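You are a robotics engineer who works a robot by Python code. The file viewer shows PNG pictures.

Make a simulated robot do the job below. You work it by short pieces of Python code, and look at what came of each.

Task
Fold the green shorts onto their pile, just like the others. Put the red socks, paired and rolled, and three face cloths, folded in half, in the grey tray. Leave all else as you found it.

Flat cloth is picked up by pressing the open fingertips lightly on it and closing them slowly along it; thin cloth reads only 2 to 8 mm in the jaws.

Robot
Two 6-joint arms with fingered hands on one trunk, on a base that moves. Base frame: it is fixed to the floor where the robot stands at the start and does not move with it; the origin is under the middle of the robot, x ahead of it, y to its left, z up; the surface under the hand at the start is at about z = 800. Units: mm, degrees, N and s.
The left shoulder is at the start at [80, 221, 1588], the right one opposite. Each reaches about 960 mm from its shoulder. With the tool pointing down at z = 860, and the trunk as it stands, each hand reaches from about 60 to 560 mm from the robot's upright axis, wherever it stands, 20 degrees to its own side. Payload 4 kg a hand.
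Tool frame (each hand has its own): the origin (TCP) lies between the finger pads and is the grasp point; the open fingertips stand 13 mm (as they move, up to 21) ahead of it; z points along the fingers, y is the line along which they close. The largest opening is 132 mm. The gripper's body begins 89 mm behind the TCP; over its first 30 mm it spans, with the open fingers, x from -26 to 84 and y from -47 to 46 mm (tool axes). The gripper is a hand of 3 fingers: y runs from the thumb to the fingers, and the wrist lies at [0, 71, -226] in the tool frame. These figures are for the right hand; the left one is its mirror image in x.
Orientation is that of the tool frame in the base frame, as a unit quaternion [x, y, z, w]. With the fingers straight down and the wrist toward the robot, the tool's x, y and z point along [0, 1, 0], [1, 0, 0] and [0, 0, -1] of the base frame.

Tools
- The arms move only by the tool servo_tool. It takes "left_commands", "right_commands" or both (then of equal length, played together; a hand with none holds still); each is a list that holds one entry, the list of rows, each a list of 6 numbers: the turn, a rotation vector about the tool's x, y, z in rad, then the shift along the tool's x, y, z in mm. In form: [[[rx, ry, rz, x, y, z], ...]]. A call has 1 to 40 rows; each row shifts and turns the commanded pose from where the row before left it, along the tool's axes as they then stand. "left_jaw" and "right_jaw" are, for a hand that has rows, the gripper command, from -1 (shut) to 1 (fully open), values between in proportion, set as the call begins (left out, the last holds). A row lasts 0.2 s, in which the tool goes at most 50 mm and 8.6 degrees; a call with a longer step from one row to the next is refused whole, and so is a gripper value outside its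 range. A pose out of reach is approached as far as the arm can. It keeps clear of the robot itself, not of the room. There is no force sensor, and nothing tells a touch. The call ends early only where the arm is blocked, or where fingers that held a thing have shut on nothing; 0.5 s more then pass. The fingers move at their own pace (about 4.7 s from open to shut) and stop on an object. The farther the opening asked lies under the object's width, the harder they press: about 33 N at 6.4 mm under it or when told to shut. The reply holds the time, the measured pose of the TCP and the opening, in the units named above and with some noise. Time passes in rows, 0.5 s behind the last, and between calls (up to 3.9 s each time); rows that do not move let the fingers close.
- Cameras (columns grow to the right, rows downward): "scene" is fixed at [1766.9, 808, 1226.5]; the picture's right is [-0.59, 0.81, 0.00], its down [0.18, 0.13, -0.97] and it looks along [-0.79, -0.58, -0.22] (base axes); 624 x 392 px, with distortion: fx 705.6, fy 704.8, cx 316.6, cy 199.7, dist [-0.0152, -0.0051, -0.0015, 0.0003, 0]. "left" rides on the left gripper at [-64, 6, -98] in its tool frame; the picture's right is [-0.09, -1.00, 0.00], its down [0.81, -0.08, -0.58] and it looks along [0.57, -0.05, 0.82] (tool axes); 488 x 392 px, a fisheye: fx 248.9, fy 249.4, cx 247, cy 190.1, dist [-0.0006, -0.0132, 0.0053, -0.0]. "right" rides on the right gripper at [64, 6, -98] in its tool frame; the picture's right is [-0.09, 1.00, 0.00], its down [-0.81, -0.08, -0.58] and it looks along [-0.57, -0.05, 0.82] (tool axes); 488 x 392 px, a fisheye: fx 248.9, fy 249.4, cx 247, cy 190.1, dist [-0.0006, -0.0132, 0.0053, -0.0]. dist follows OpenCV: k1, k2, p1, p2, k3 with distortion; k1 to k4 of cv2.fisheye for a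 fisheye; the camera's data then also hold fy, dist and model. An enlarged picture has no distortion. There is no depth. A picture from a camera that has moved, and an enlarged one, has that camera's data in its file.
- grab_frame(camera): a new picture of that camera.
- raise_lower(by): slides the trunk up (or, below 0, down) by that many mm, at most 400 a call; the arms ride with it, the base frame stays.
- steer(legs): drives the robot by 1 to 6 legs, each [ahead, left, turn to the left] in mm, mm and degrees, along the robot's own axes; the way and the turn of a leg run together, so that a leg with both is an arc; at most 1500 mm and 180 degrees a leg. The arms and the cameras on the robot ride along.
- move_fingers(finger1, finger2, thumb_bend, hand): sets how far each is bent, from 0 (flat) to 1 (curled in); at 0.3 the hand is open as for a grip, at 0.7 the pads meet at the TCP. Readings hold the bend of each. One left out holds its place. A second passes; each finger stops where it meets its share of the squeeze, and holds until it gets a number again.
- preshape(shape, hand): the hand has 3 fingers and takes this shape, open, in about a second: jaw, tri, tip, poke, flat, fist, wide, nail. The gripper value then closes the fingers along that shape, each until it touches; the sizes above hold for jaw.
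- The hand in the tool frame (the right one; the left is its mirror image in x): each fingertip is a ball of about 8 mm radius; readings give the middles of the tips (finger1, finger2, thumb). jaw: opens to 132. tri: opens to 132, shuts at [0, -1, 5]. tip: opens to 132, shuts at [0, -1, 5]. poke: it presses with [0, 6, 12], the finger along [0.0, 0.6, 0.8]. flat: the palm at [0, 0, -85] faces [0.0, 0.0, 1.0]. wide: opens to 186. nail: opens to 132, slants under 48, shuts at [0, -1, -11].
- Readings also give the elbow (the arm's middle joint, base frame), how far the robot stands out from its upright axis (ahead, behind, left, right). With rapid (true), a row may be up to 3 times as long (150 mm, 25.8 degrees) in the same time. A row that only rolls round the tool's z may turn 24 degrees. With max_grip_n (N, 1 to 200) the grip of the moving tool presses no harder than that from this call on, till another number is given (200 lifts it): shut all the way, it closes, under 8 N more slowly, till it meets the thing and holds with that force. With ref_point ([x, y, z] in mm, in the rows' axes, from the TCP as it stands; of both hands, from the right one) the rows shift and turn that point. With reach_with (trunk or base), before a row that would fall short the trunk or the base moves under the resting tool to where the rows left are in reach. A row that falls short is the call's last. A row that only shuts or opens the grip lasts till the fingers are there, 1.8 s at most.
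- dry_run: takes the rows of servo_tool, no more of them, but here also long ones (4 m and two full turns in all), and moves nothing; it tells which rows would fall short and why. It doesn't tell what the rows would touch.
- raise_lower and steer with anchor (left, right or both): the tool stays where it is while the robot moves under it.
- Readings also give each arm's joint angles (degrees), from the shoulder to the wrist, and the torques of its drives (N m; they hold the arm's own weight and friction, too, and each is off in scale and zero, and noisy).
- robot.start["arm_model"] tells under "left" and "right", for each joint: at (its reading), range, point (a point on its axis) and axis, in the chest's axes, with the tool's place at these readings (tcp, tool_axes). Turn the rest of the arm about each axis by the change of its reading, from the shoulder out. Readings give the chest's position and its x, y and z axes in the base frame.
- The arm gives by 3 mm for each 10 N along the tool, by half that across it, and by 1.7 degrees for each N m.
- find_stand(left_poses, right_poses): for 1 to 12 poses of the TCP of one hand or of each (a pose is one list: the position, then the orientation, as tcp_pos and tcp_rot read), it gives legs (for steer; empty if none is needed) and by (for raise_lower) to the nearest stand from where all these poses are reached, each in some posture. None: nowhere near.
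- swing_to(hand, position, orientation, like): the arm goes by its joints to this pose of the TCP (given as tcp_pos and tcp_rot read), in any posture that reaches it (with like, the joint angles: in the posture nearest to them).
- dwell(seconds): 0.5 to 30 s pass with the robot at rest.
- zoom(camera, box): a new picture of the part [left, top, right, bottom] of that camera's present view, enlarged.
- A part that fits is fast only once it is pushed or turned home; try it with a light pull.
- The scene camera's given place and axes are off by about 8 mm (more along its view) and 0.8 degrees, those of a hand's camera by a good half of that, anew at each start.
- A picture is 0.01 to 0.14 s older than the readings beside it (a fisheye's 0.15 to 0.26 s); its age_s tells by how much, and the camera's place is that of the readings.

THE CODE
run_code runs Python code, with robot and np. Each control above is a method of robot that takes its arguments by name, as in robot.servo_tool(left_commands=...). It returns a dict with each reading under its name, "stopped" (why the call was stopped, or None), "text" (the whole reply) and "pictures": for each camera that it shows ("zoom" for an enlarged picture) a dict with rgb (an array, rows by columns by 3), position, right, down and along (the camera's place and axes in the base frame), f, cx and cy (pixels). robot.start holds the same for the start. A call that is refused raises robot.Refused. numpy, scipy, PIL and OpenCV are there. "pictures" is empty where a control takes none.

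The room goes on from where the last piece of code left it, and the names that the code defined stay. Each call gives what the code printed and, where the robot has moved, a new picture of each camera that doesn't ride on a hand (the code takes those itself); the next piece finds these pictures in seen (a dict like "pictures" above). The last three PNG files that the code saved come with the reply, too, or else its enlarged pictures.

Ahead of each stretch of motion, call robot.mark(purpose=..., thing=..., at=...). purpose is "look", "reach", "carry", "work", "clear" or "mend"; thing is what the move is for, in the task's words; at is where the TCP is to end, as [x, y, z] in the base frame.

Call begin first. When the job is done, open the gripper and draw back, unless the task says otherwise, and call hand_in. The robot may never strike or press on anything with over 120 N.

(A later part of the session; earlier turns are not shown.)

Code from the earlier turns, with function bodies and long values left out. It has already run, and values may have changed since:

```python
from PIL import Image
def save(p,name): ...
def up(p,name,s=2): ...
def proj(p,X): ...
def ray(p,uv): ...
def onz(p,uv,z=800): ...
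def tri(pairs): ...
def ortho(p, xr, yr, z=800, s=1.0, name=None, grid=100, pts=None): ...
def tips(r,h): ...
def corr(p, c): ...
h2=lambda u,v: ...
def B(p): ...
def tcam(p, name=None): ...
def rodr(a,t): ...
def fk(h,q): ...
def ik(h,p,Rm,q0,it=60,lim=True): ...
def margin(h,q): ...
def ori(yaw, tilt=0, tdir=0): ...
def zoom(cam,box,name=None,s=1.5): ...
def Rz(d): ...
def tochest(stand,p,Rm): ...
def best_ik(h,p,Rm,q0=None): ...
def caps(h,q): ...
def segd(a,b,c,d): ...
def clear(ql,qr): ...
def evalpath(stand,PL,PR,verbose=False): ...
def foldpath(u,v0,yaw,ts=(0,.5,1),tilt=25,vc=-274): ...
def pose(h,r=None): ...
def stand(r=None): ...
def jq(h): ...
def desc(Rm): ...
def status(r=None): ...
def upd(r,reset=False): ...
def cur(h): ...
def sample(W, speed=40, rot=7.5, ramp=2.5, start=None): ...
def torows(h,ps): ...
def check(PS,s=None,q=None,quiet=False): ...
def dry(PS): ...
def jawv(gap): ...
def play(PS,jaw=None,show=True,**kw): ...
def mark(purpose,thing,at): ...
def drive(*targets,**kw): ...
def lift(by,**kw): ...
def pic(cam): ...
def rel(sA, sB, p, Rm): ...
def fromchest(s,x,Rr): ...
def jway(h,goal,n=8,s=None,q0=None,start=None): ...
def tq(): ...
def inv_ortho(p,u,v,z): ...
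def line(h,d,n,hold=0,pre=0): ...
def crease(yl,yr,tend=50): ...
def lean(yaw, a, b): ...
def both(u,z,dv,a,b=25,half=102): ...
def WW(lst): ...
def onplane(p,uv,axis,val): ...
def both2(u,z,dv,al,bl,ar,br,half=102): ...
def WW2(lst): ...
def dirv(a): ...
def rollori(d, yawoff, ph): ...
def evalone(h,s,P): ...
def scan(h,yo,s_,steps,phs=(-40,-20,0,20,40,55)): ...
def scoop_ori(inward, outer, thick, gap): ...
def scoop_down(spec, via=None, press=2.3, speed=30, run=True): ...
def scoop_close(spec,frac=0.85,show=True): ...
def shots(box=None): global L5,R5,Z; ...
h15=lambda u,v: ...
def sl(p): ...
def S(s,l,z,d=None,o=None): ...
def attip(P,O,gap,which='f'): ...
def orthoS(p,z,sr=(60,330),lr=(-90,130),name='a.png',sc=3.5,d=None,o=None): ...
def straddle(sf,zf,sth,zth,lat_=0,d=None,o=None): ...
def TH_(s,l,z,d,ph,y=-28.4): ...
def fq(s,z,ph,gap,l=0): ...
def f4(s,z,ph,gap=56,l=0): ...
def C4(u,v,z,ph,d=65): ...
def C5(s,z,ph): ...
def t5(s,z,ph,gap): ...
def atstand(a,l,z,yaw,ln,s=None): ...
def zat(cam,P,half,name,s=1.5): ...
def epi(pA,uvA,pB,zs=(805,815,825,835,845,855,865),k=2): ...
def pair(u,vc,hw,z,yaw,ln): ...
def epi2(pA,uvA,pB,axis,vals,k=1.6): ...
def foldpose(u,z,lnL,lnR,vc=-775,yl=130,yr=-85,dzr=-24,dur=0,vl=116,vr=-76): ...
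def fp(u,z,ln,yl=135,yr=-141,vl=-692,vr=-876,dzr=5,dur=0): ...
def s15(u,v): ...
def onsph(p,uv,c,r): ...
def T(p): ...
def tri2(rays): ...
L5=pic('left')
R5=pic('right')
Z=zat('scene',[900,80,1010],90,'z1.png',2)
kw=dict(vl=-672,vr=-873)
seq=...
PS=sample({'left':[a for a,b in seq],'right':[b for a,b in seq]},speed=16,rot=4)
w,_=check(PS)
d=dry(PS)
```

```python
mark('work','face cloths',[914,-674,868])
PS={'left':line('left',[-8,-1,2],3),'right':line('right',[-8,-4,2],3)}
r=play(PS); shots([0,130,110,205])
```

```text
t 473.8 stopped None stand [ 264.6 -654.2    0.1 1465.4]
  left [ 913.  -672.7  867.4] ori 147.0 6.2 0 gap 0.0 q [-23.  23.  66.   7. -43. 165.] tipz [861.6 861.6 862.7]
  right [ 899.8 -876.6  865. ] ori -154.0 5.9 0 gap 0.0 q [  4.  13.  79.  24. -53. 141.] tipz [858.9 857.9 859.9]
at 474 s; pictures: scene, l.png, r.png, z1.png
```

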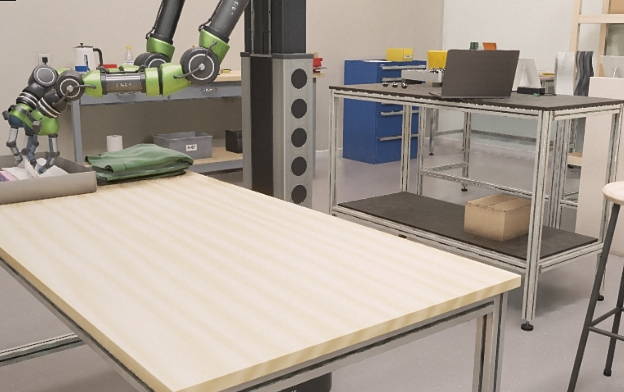

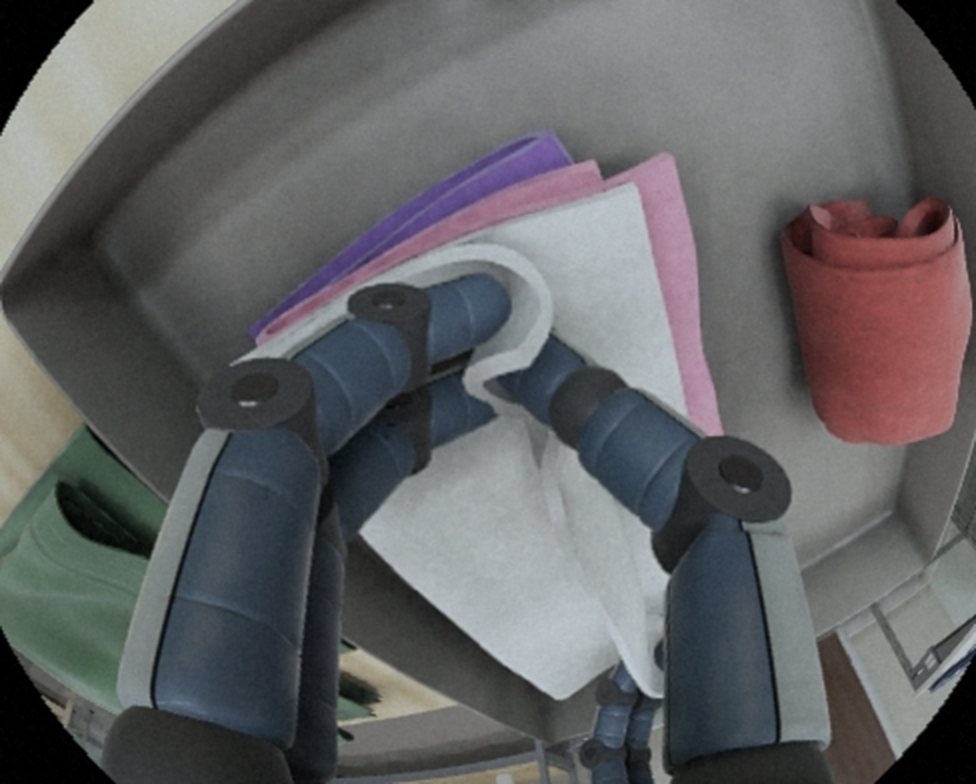

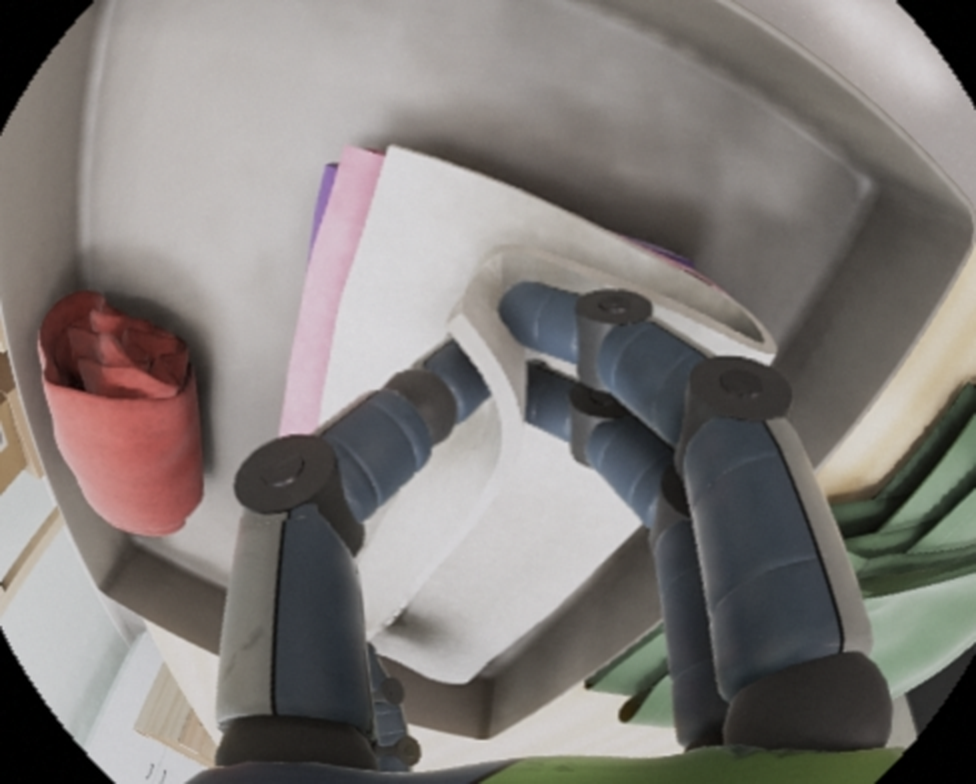

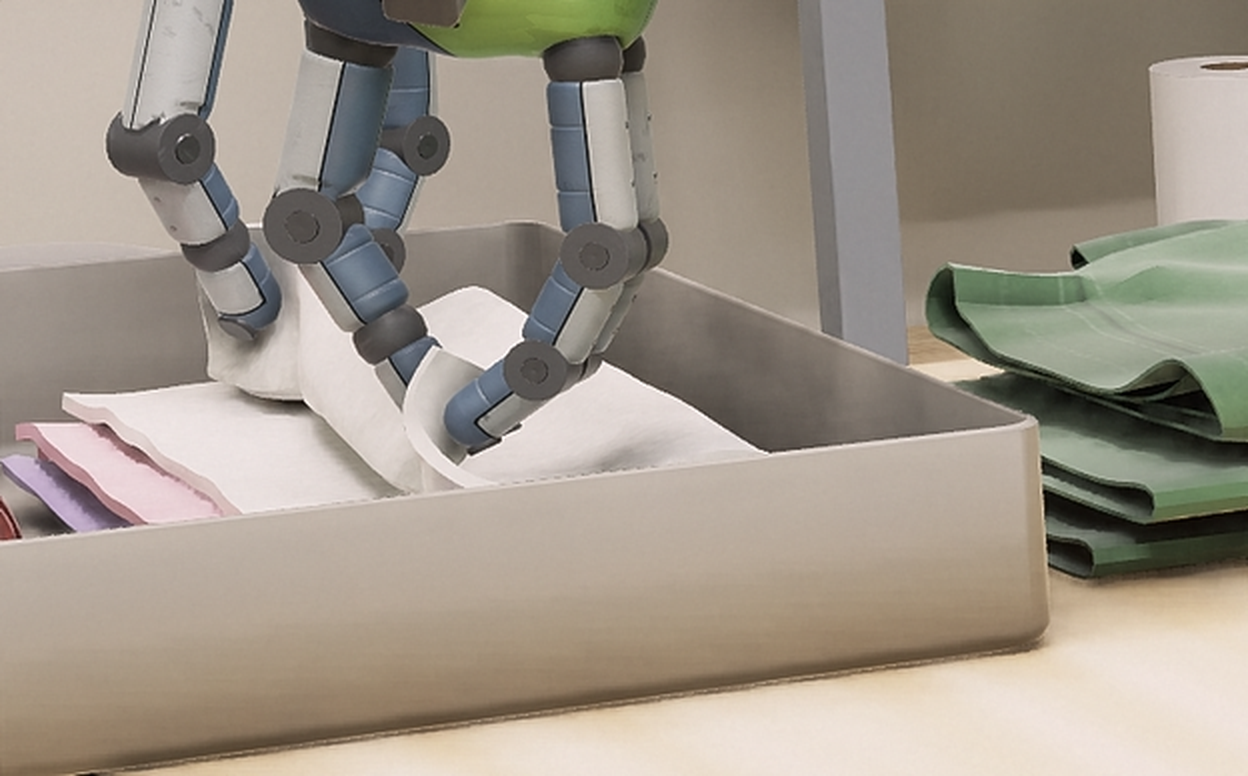

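```python
mark('clear','face cloths',[945,-680,920])
PS={'left':line('left',dirv(-33)*12+[1,3,2],7,2),'right':line('right',dirv(26)*12+[1,-4,2],7,2)}
r=play(PS,jaw={'left':38,'right':38},max_grip_n=200); shots([0,130,110,205])
```

```text
t 475.7 stopped None stand [ 264.6 -654.2    0.1 1465.4]
  left [ 924.1 -676.3  869.7] ori 147.0 6.2 0 gap 38.9 q [-22.  25.  63.   7. -43. 165.] tipz [863.  861.8 868.5]
  right [ 911.8 -875.7  866.8] ori -154.0 5.9 0 gap 38.5 q [  4.  15.  76.  24. -52. 141.] tipz [859.7 859.2 865.2]
at 476 s; pictures: scene, l.png, r.png, z1.png
```

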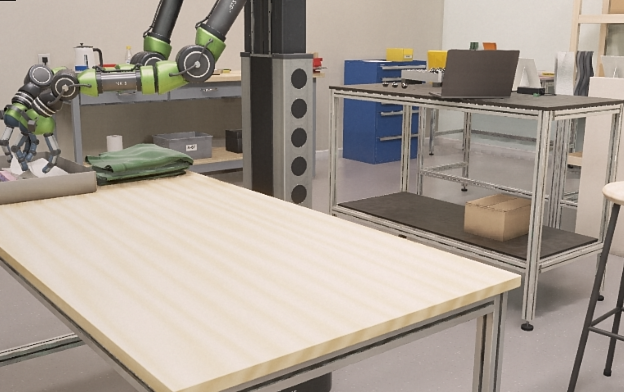

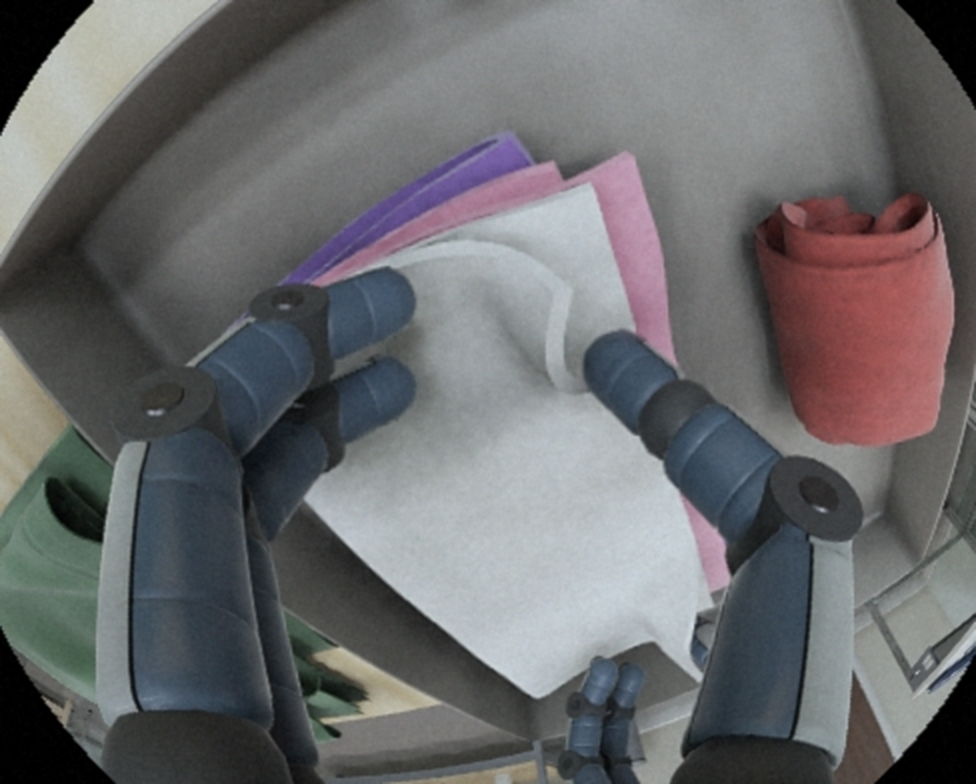

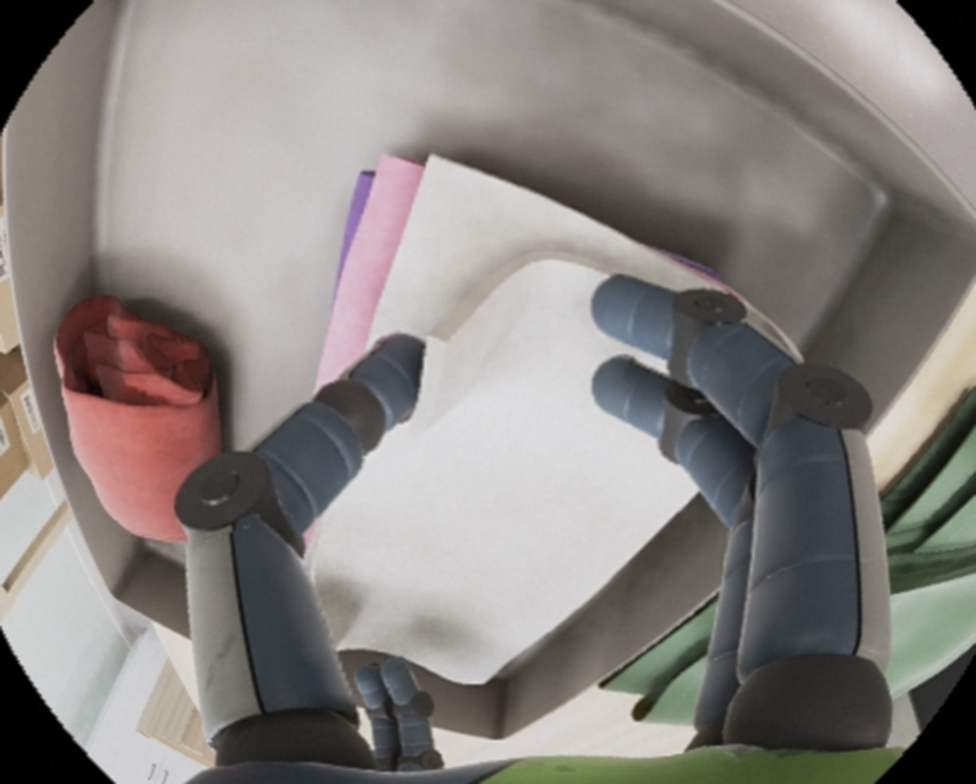

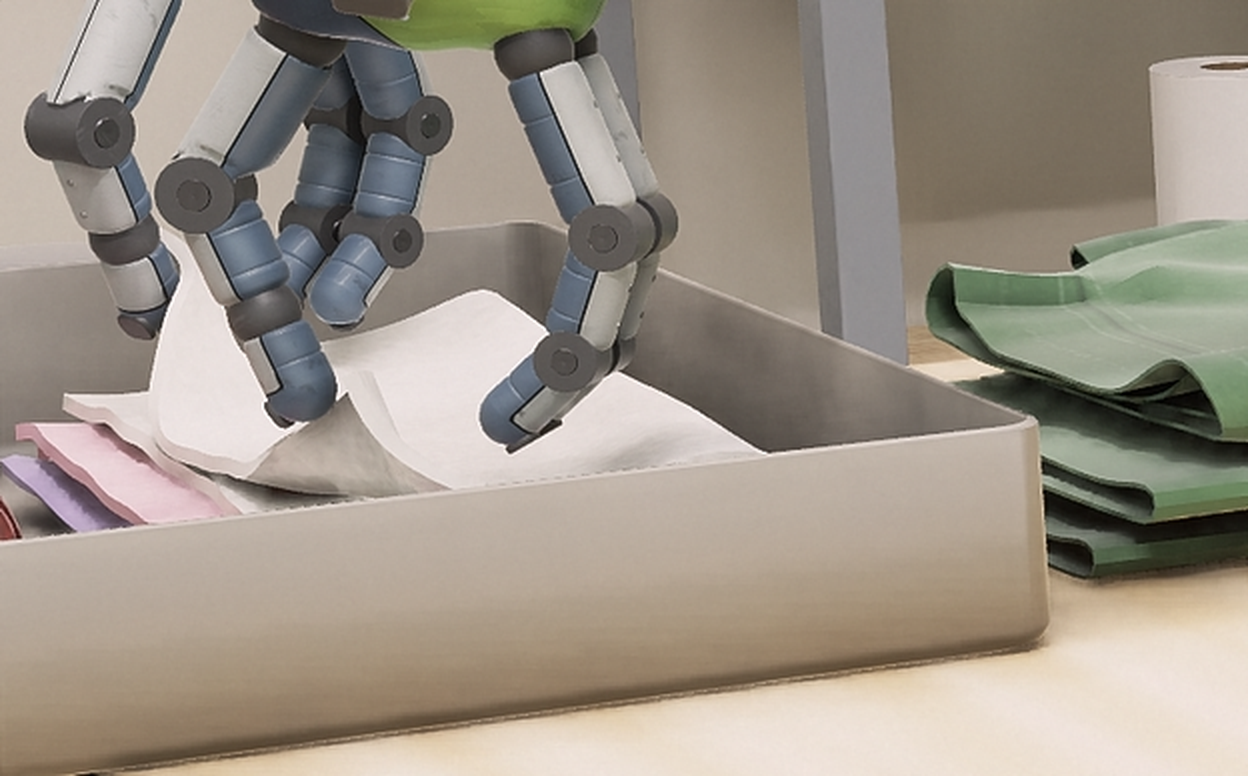

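```python
pl,Ol=cur('left'); pr,Or=cur('right')
PS=sample({'left':[(pl+[22,-3,1],Ol),(pl+[44,-3,1],Ol)],'right':[(pr+[22,-3,0],Or),(pr+[44,-8,-1],Or)]},speed=12,rot=5)
w,_=check(PS); d=dry(PS)
if w['err']<3 and 'every row' in d['text']: r=play(PS); shots([0,130,110,205])
```

```text
check 7 rows {'err': 0.3, 'marg': 7.5, 'clear': 99.0, 'jump': 3.4, 'elbz': 1116.5} [] {'left': [-21.0, 36.0, 44.0, 10.0, -36.0, 161.0], 'right': [5.0, 24.0, 63.0, 26.0, -48.0, 138.0]}
dry: every row is in reach
left fingertips at the last pose, as now bent (base frame): [[746.0, -883.0, 864.0], [728.0, -899.0, 862.0], [774.0, -933.0, 869.0]]
right fingertips at the last pose, as now bent (base frame): [[664.0, -1122.0, 859.0], [659.0, -1098.0, 858.0], [716.0, -1100.0, 865.0]]
t 477.7 stopped None stand [ 264.6 -654.2    0.1 1465.4]
  left [ 968.2 -679.7  870.5] ori 147.0 6.1 0 gap 38.9 q [-21.  34.  48.  10. -37. 162.] tipz [863.8 862.7 869.2]
  right [ 955.7 -884.   865.9] ori -154.0 5.9 0 gap 38.5 q [  4.  23.  65.  26. -49. 138.] tipz [858.8 858.3 864.3]
at 478 s; pictures: scene, l.png, r.png, z1.png
```

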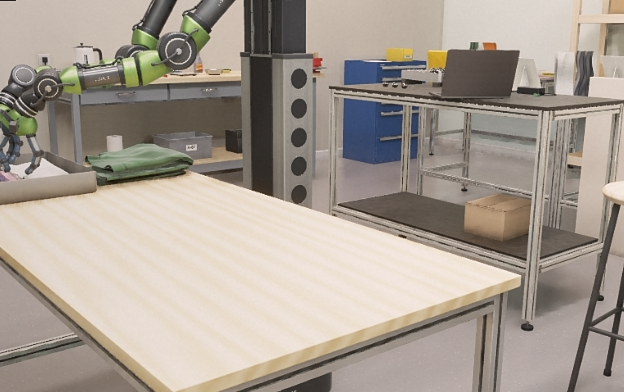

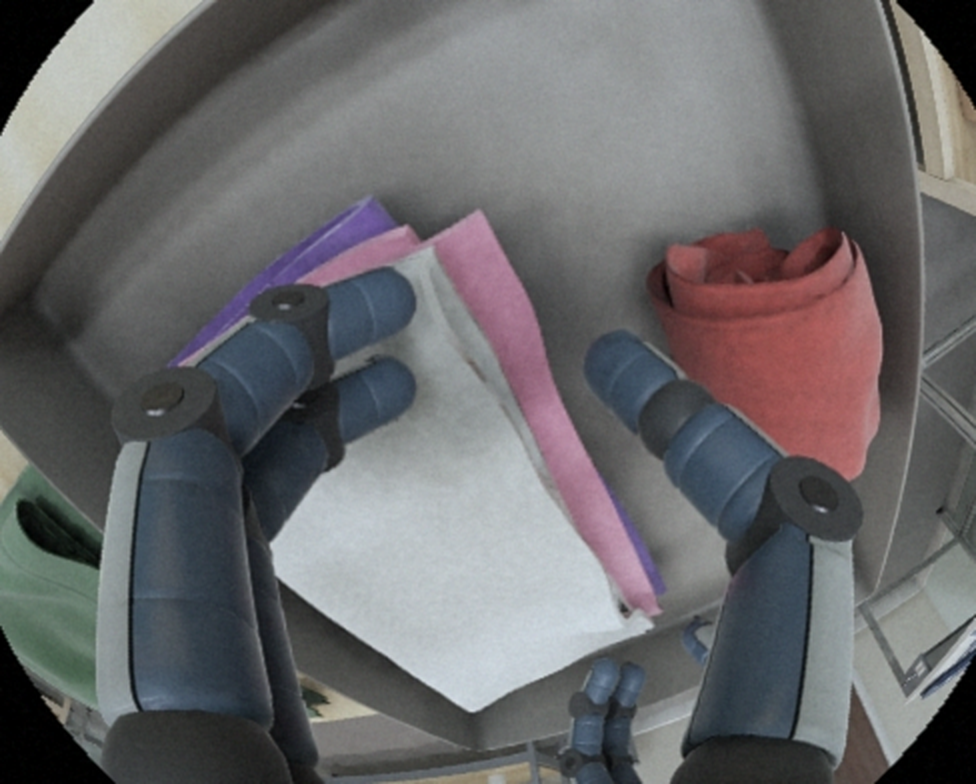

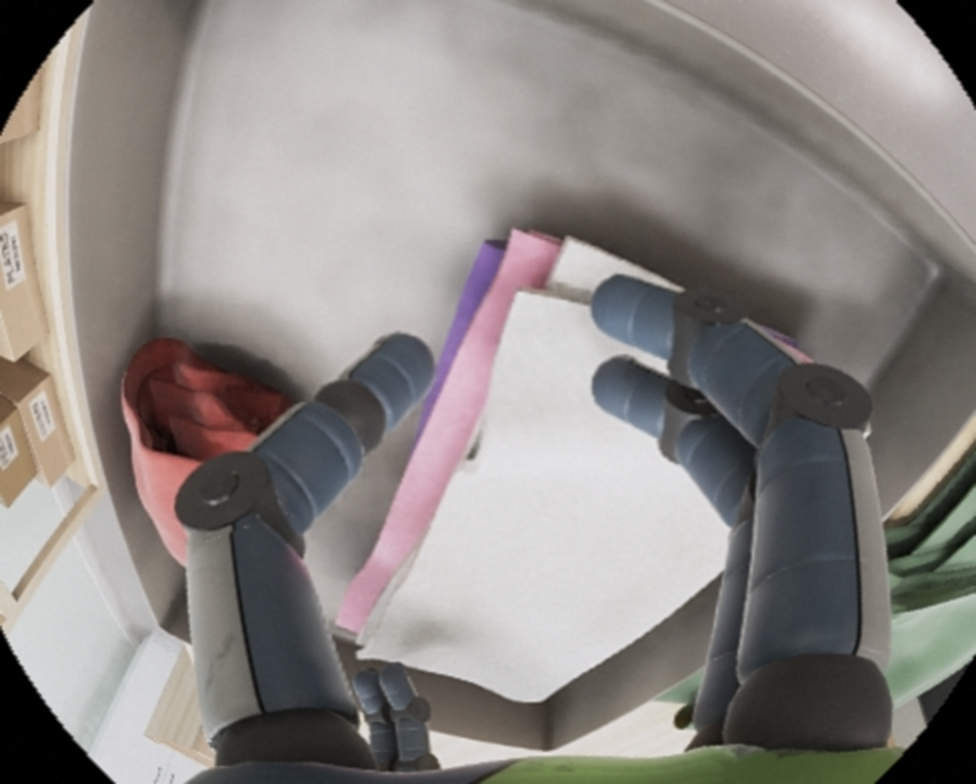

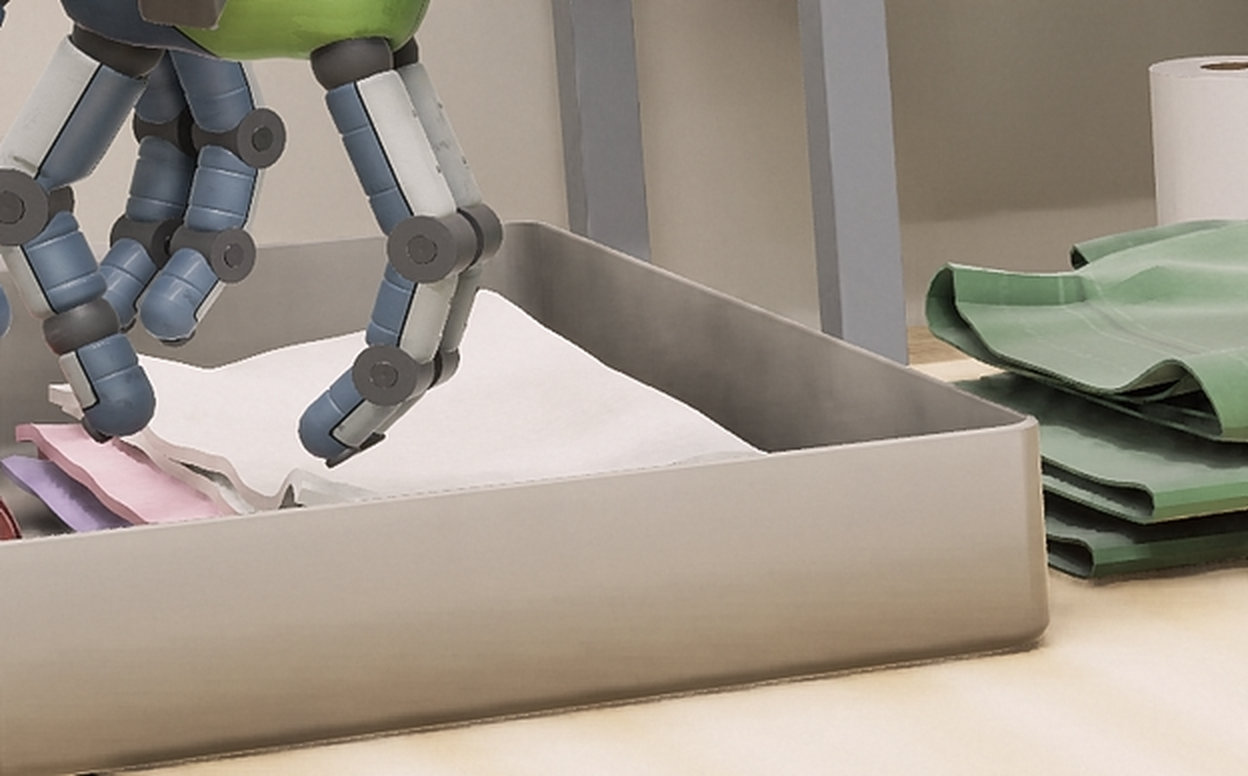

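```python
pl,Ol=cur('left'); pr,Or=cur('right')
gl=(np.array([850,-590,1050.]),ori(112,20,0)); gr=(np.array([850,-880,1050.]),ori(-112,20,0))
mark('clear','face cloths',gl[0])
PS=sample({'left':[(pl+[-4,1,45],Ol),(pl+[-45,35,115],ori(130,13,0)),gl],'right':[(pr+[-4,0,45],Or),(pr+[-42,2,118],ori(-133,13,0)),gr]},speed=30,rot=7)
w,_=check(PS); d=dry(PS)
if w['err']<3 and w['clear']>20 and 'every row' in d['text']:
    n=4
    play({h:v[:n] for h,v in PS.items()},show=False) if False else None
    r=play(PS,jaw={'left':100,'right':100})
    L5=pic('left');R5=pic('right');up(R5,'r.png')
    ZL=zat('left',[920,-760,835],95,'z1.png',2); ortho(R5,(780,1120),(-990,-560),845,2.2,'o.png',grid=50)
```

```text
check 11 rows {'err': 0.1, 'marg': 9.4, 'clear': 104.8, 'jump': 9.0, 'elbz': 1102.6} [] {'left': [-13.0, 10.0, 112.0, 29.0, -80.0, 124.0], 'right': [10.0, 10.0, 113.0, 42.0, -91.0, 108.0]}
dry: every row is in reach
left fingertips at the last pose, as now bent (base frame): [[673.0, -765.0, 1045.0], [651.0, -769.0, 1037.0], [667.0, -822.0, 1049.0]]
right fingertips at the last pose, as now bent (base frame): [[582.0, -1102.0, 1046.0], [563.0, -1089.0, 1038.0], [605.0, -1051.0, 1050.0]]
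t 480.6 stopped None stand [ 264.6 -654.2    0.1 1465.4]
  left [ 848.8 -589.9 1049.2] ori 112.0 19.7 0 gap 100.6 q [-13.  10. 113.  29. -80. 124.] tipz [1040.  1033.6 1053.5]
  right [ 849.9 -880.2 1050.2] ori -112.1 20.2 0 gap 100.6 q [ 10.   9. 114.  42. -91. 108.] tipz [1041.  1033.6 1054.6]
at 481 s; pictures: scene, r.png, z1.png, o.png
```

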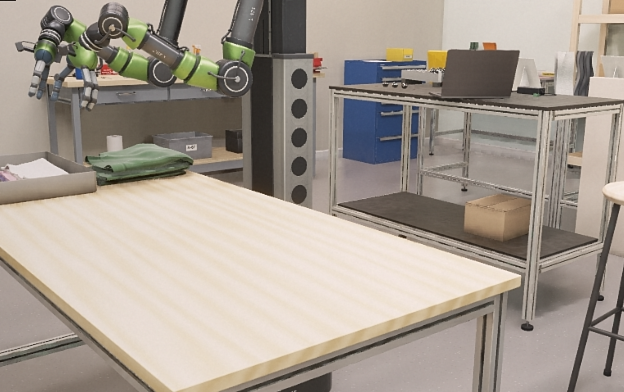

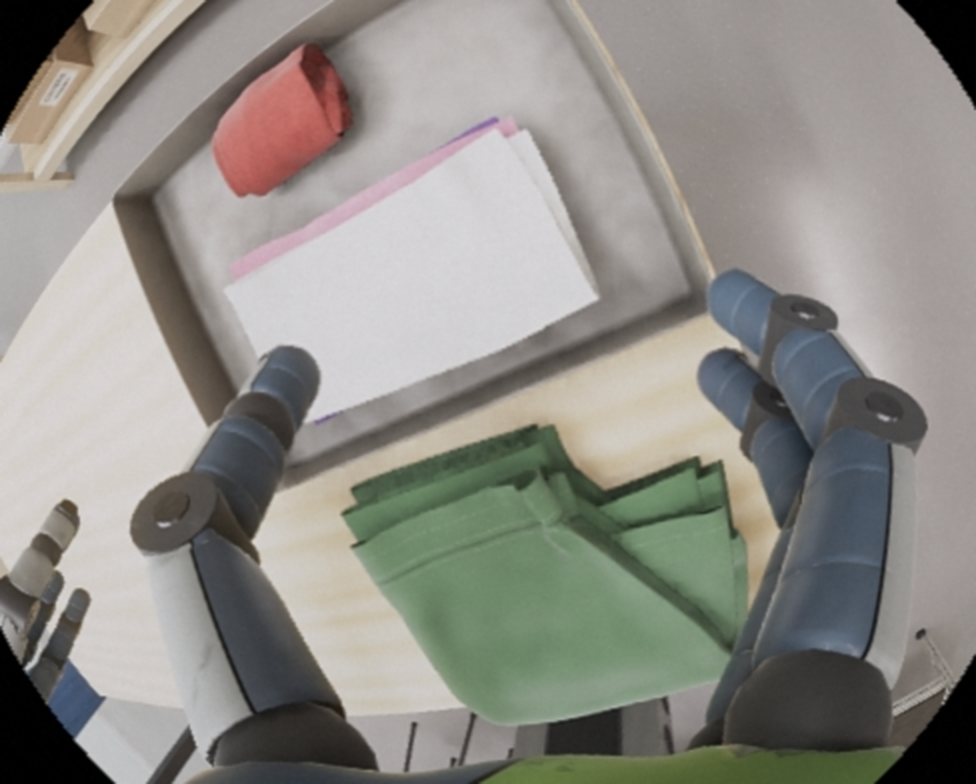

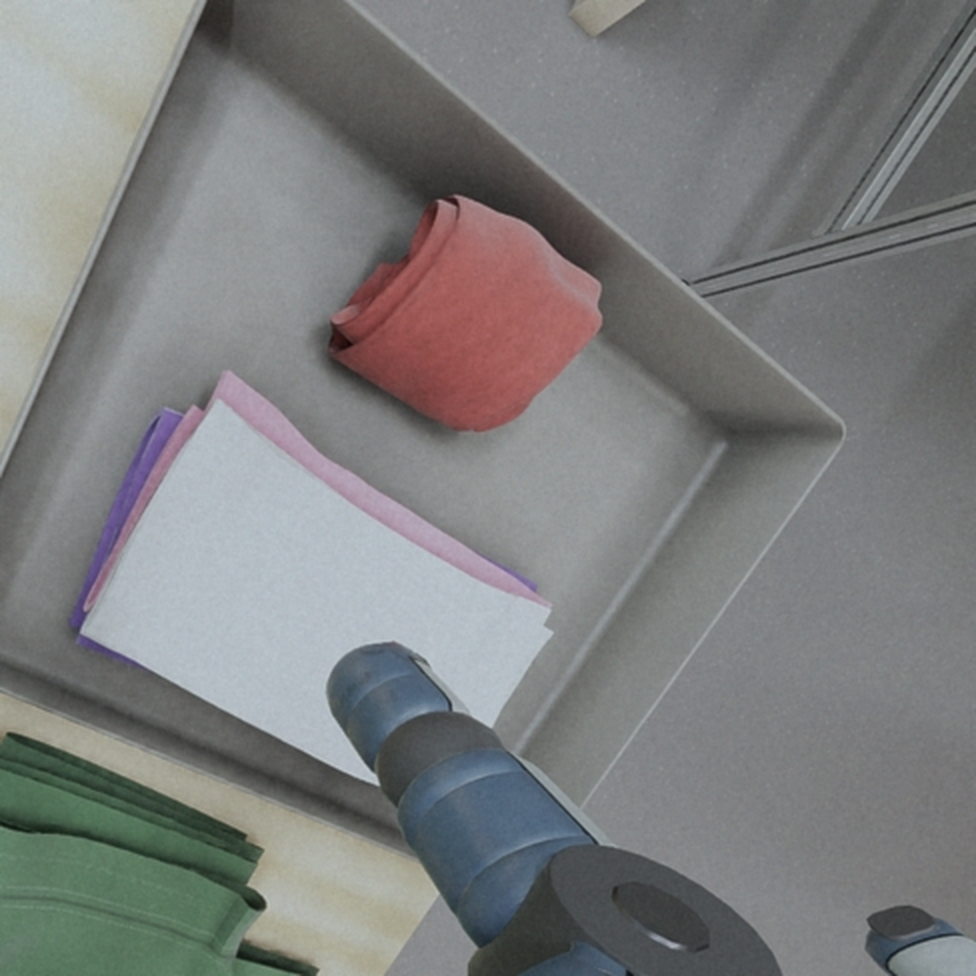

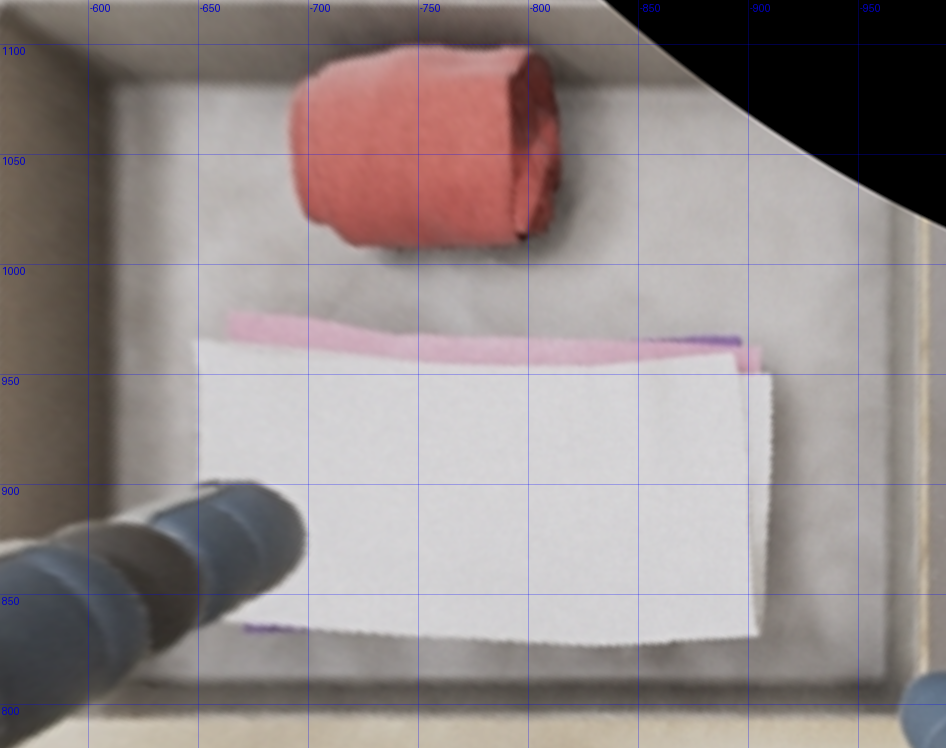

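```python
s0=robot.start['pictures']['scene']['rgb']; s1=robot.grab_frame(camera='scene')['pictures']['scene']['rgb']
Image.fromarray(np.vstack([s0,s1])).resize((1092,1372),Image.LANCZOS).save('cmp.png')
Zs=zat('scene',[780,-760,840],62,'z1.png',2)
ZR=zat('right',[630,-790,870],115,'z2.png',2)
```

```text
at 481 s; pictures: cmp.png, z1.png, z2.png
```

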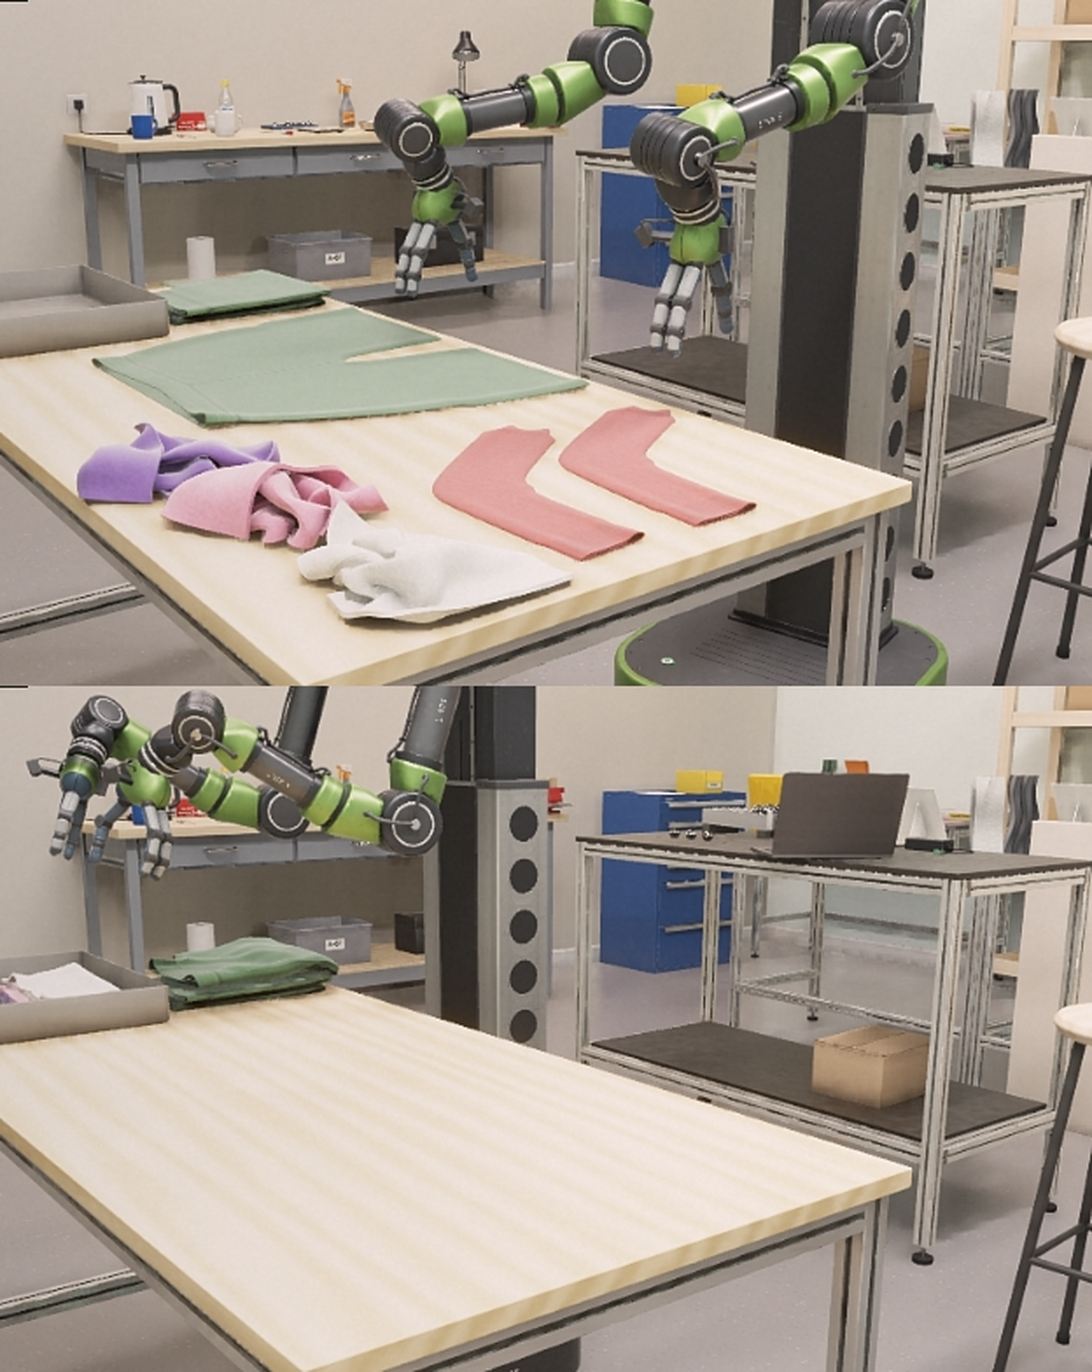

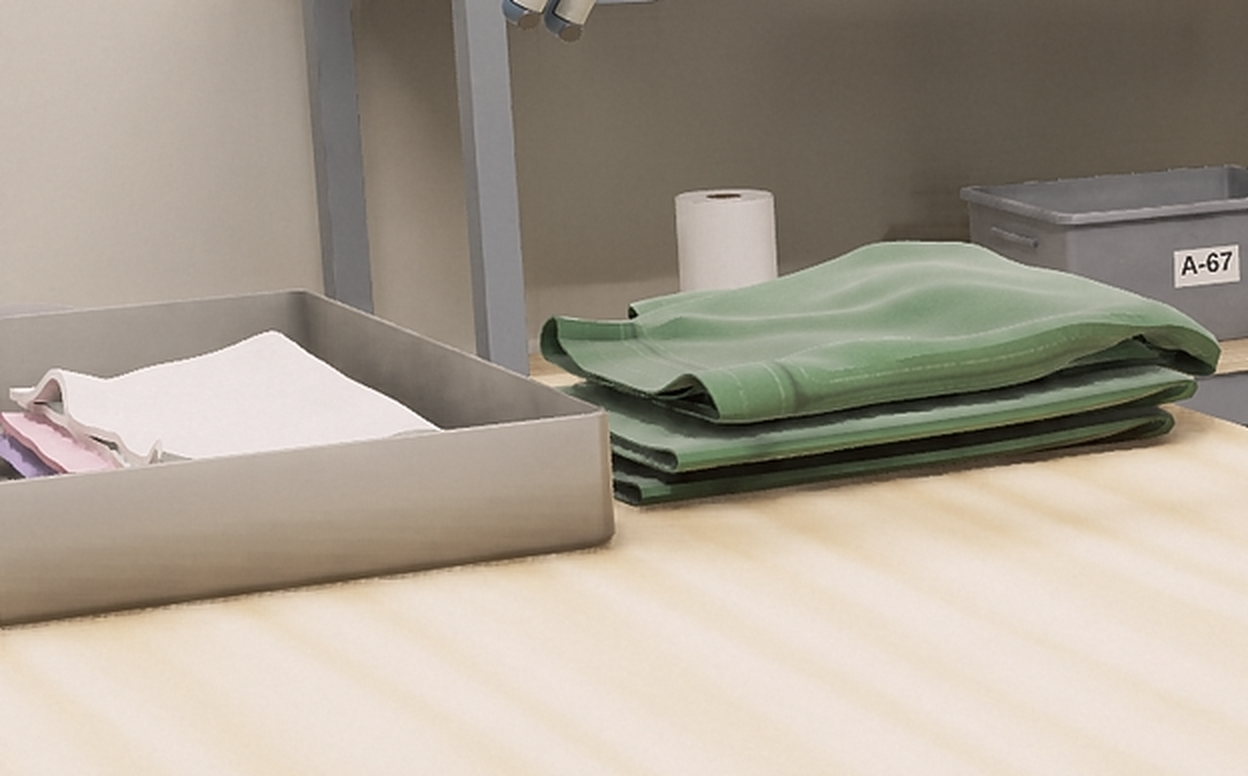

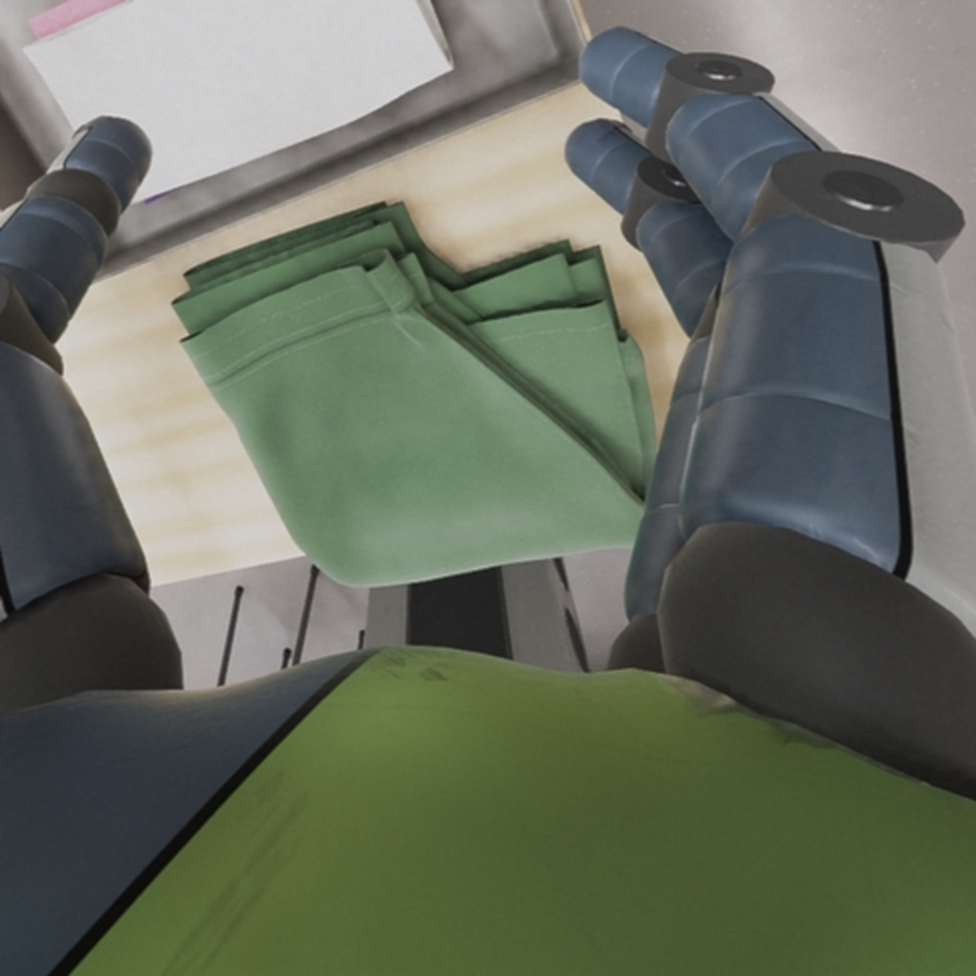

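Request:
hand_in()

```text
Handed in.
```

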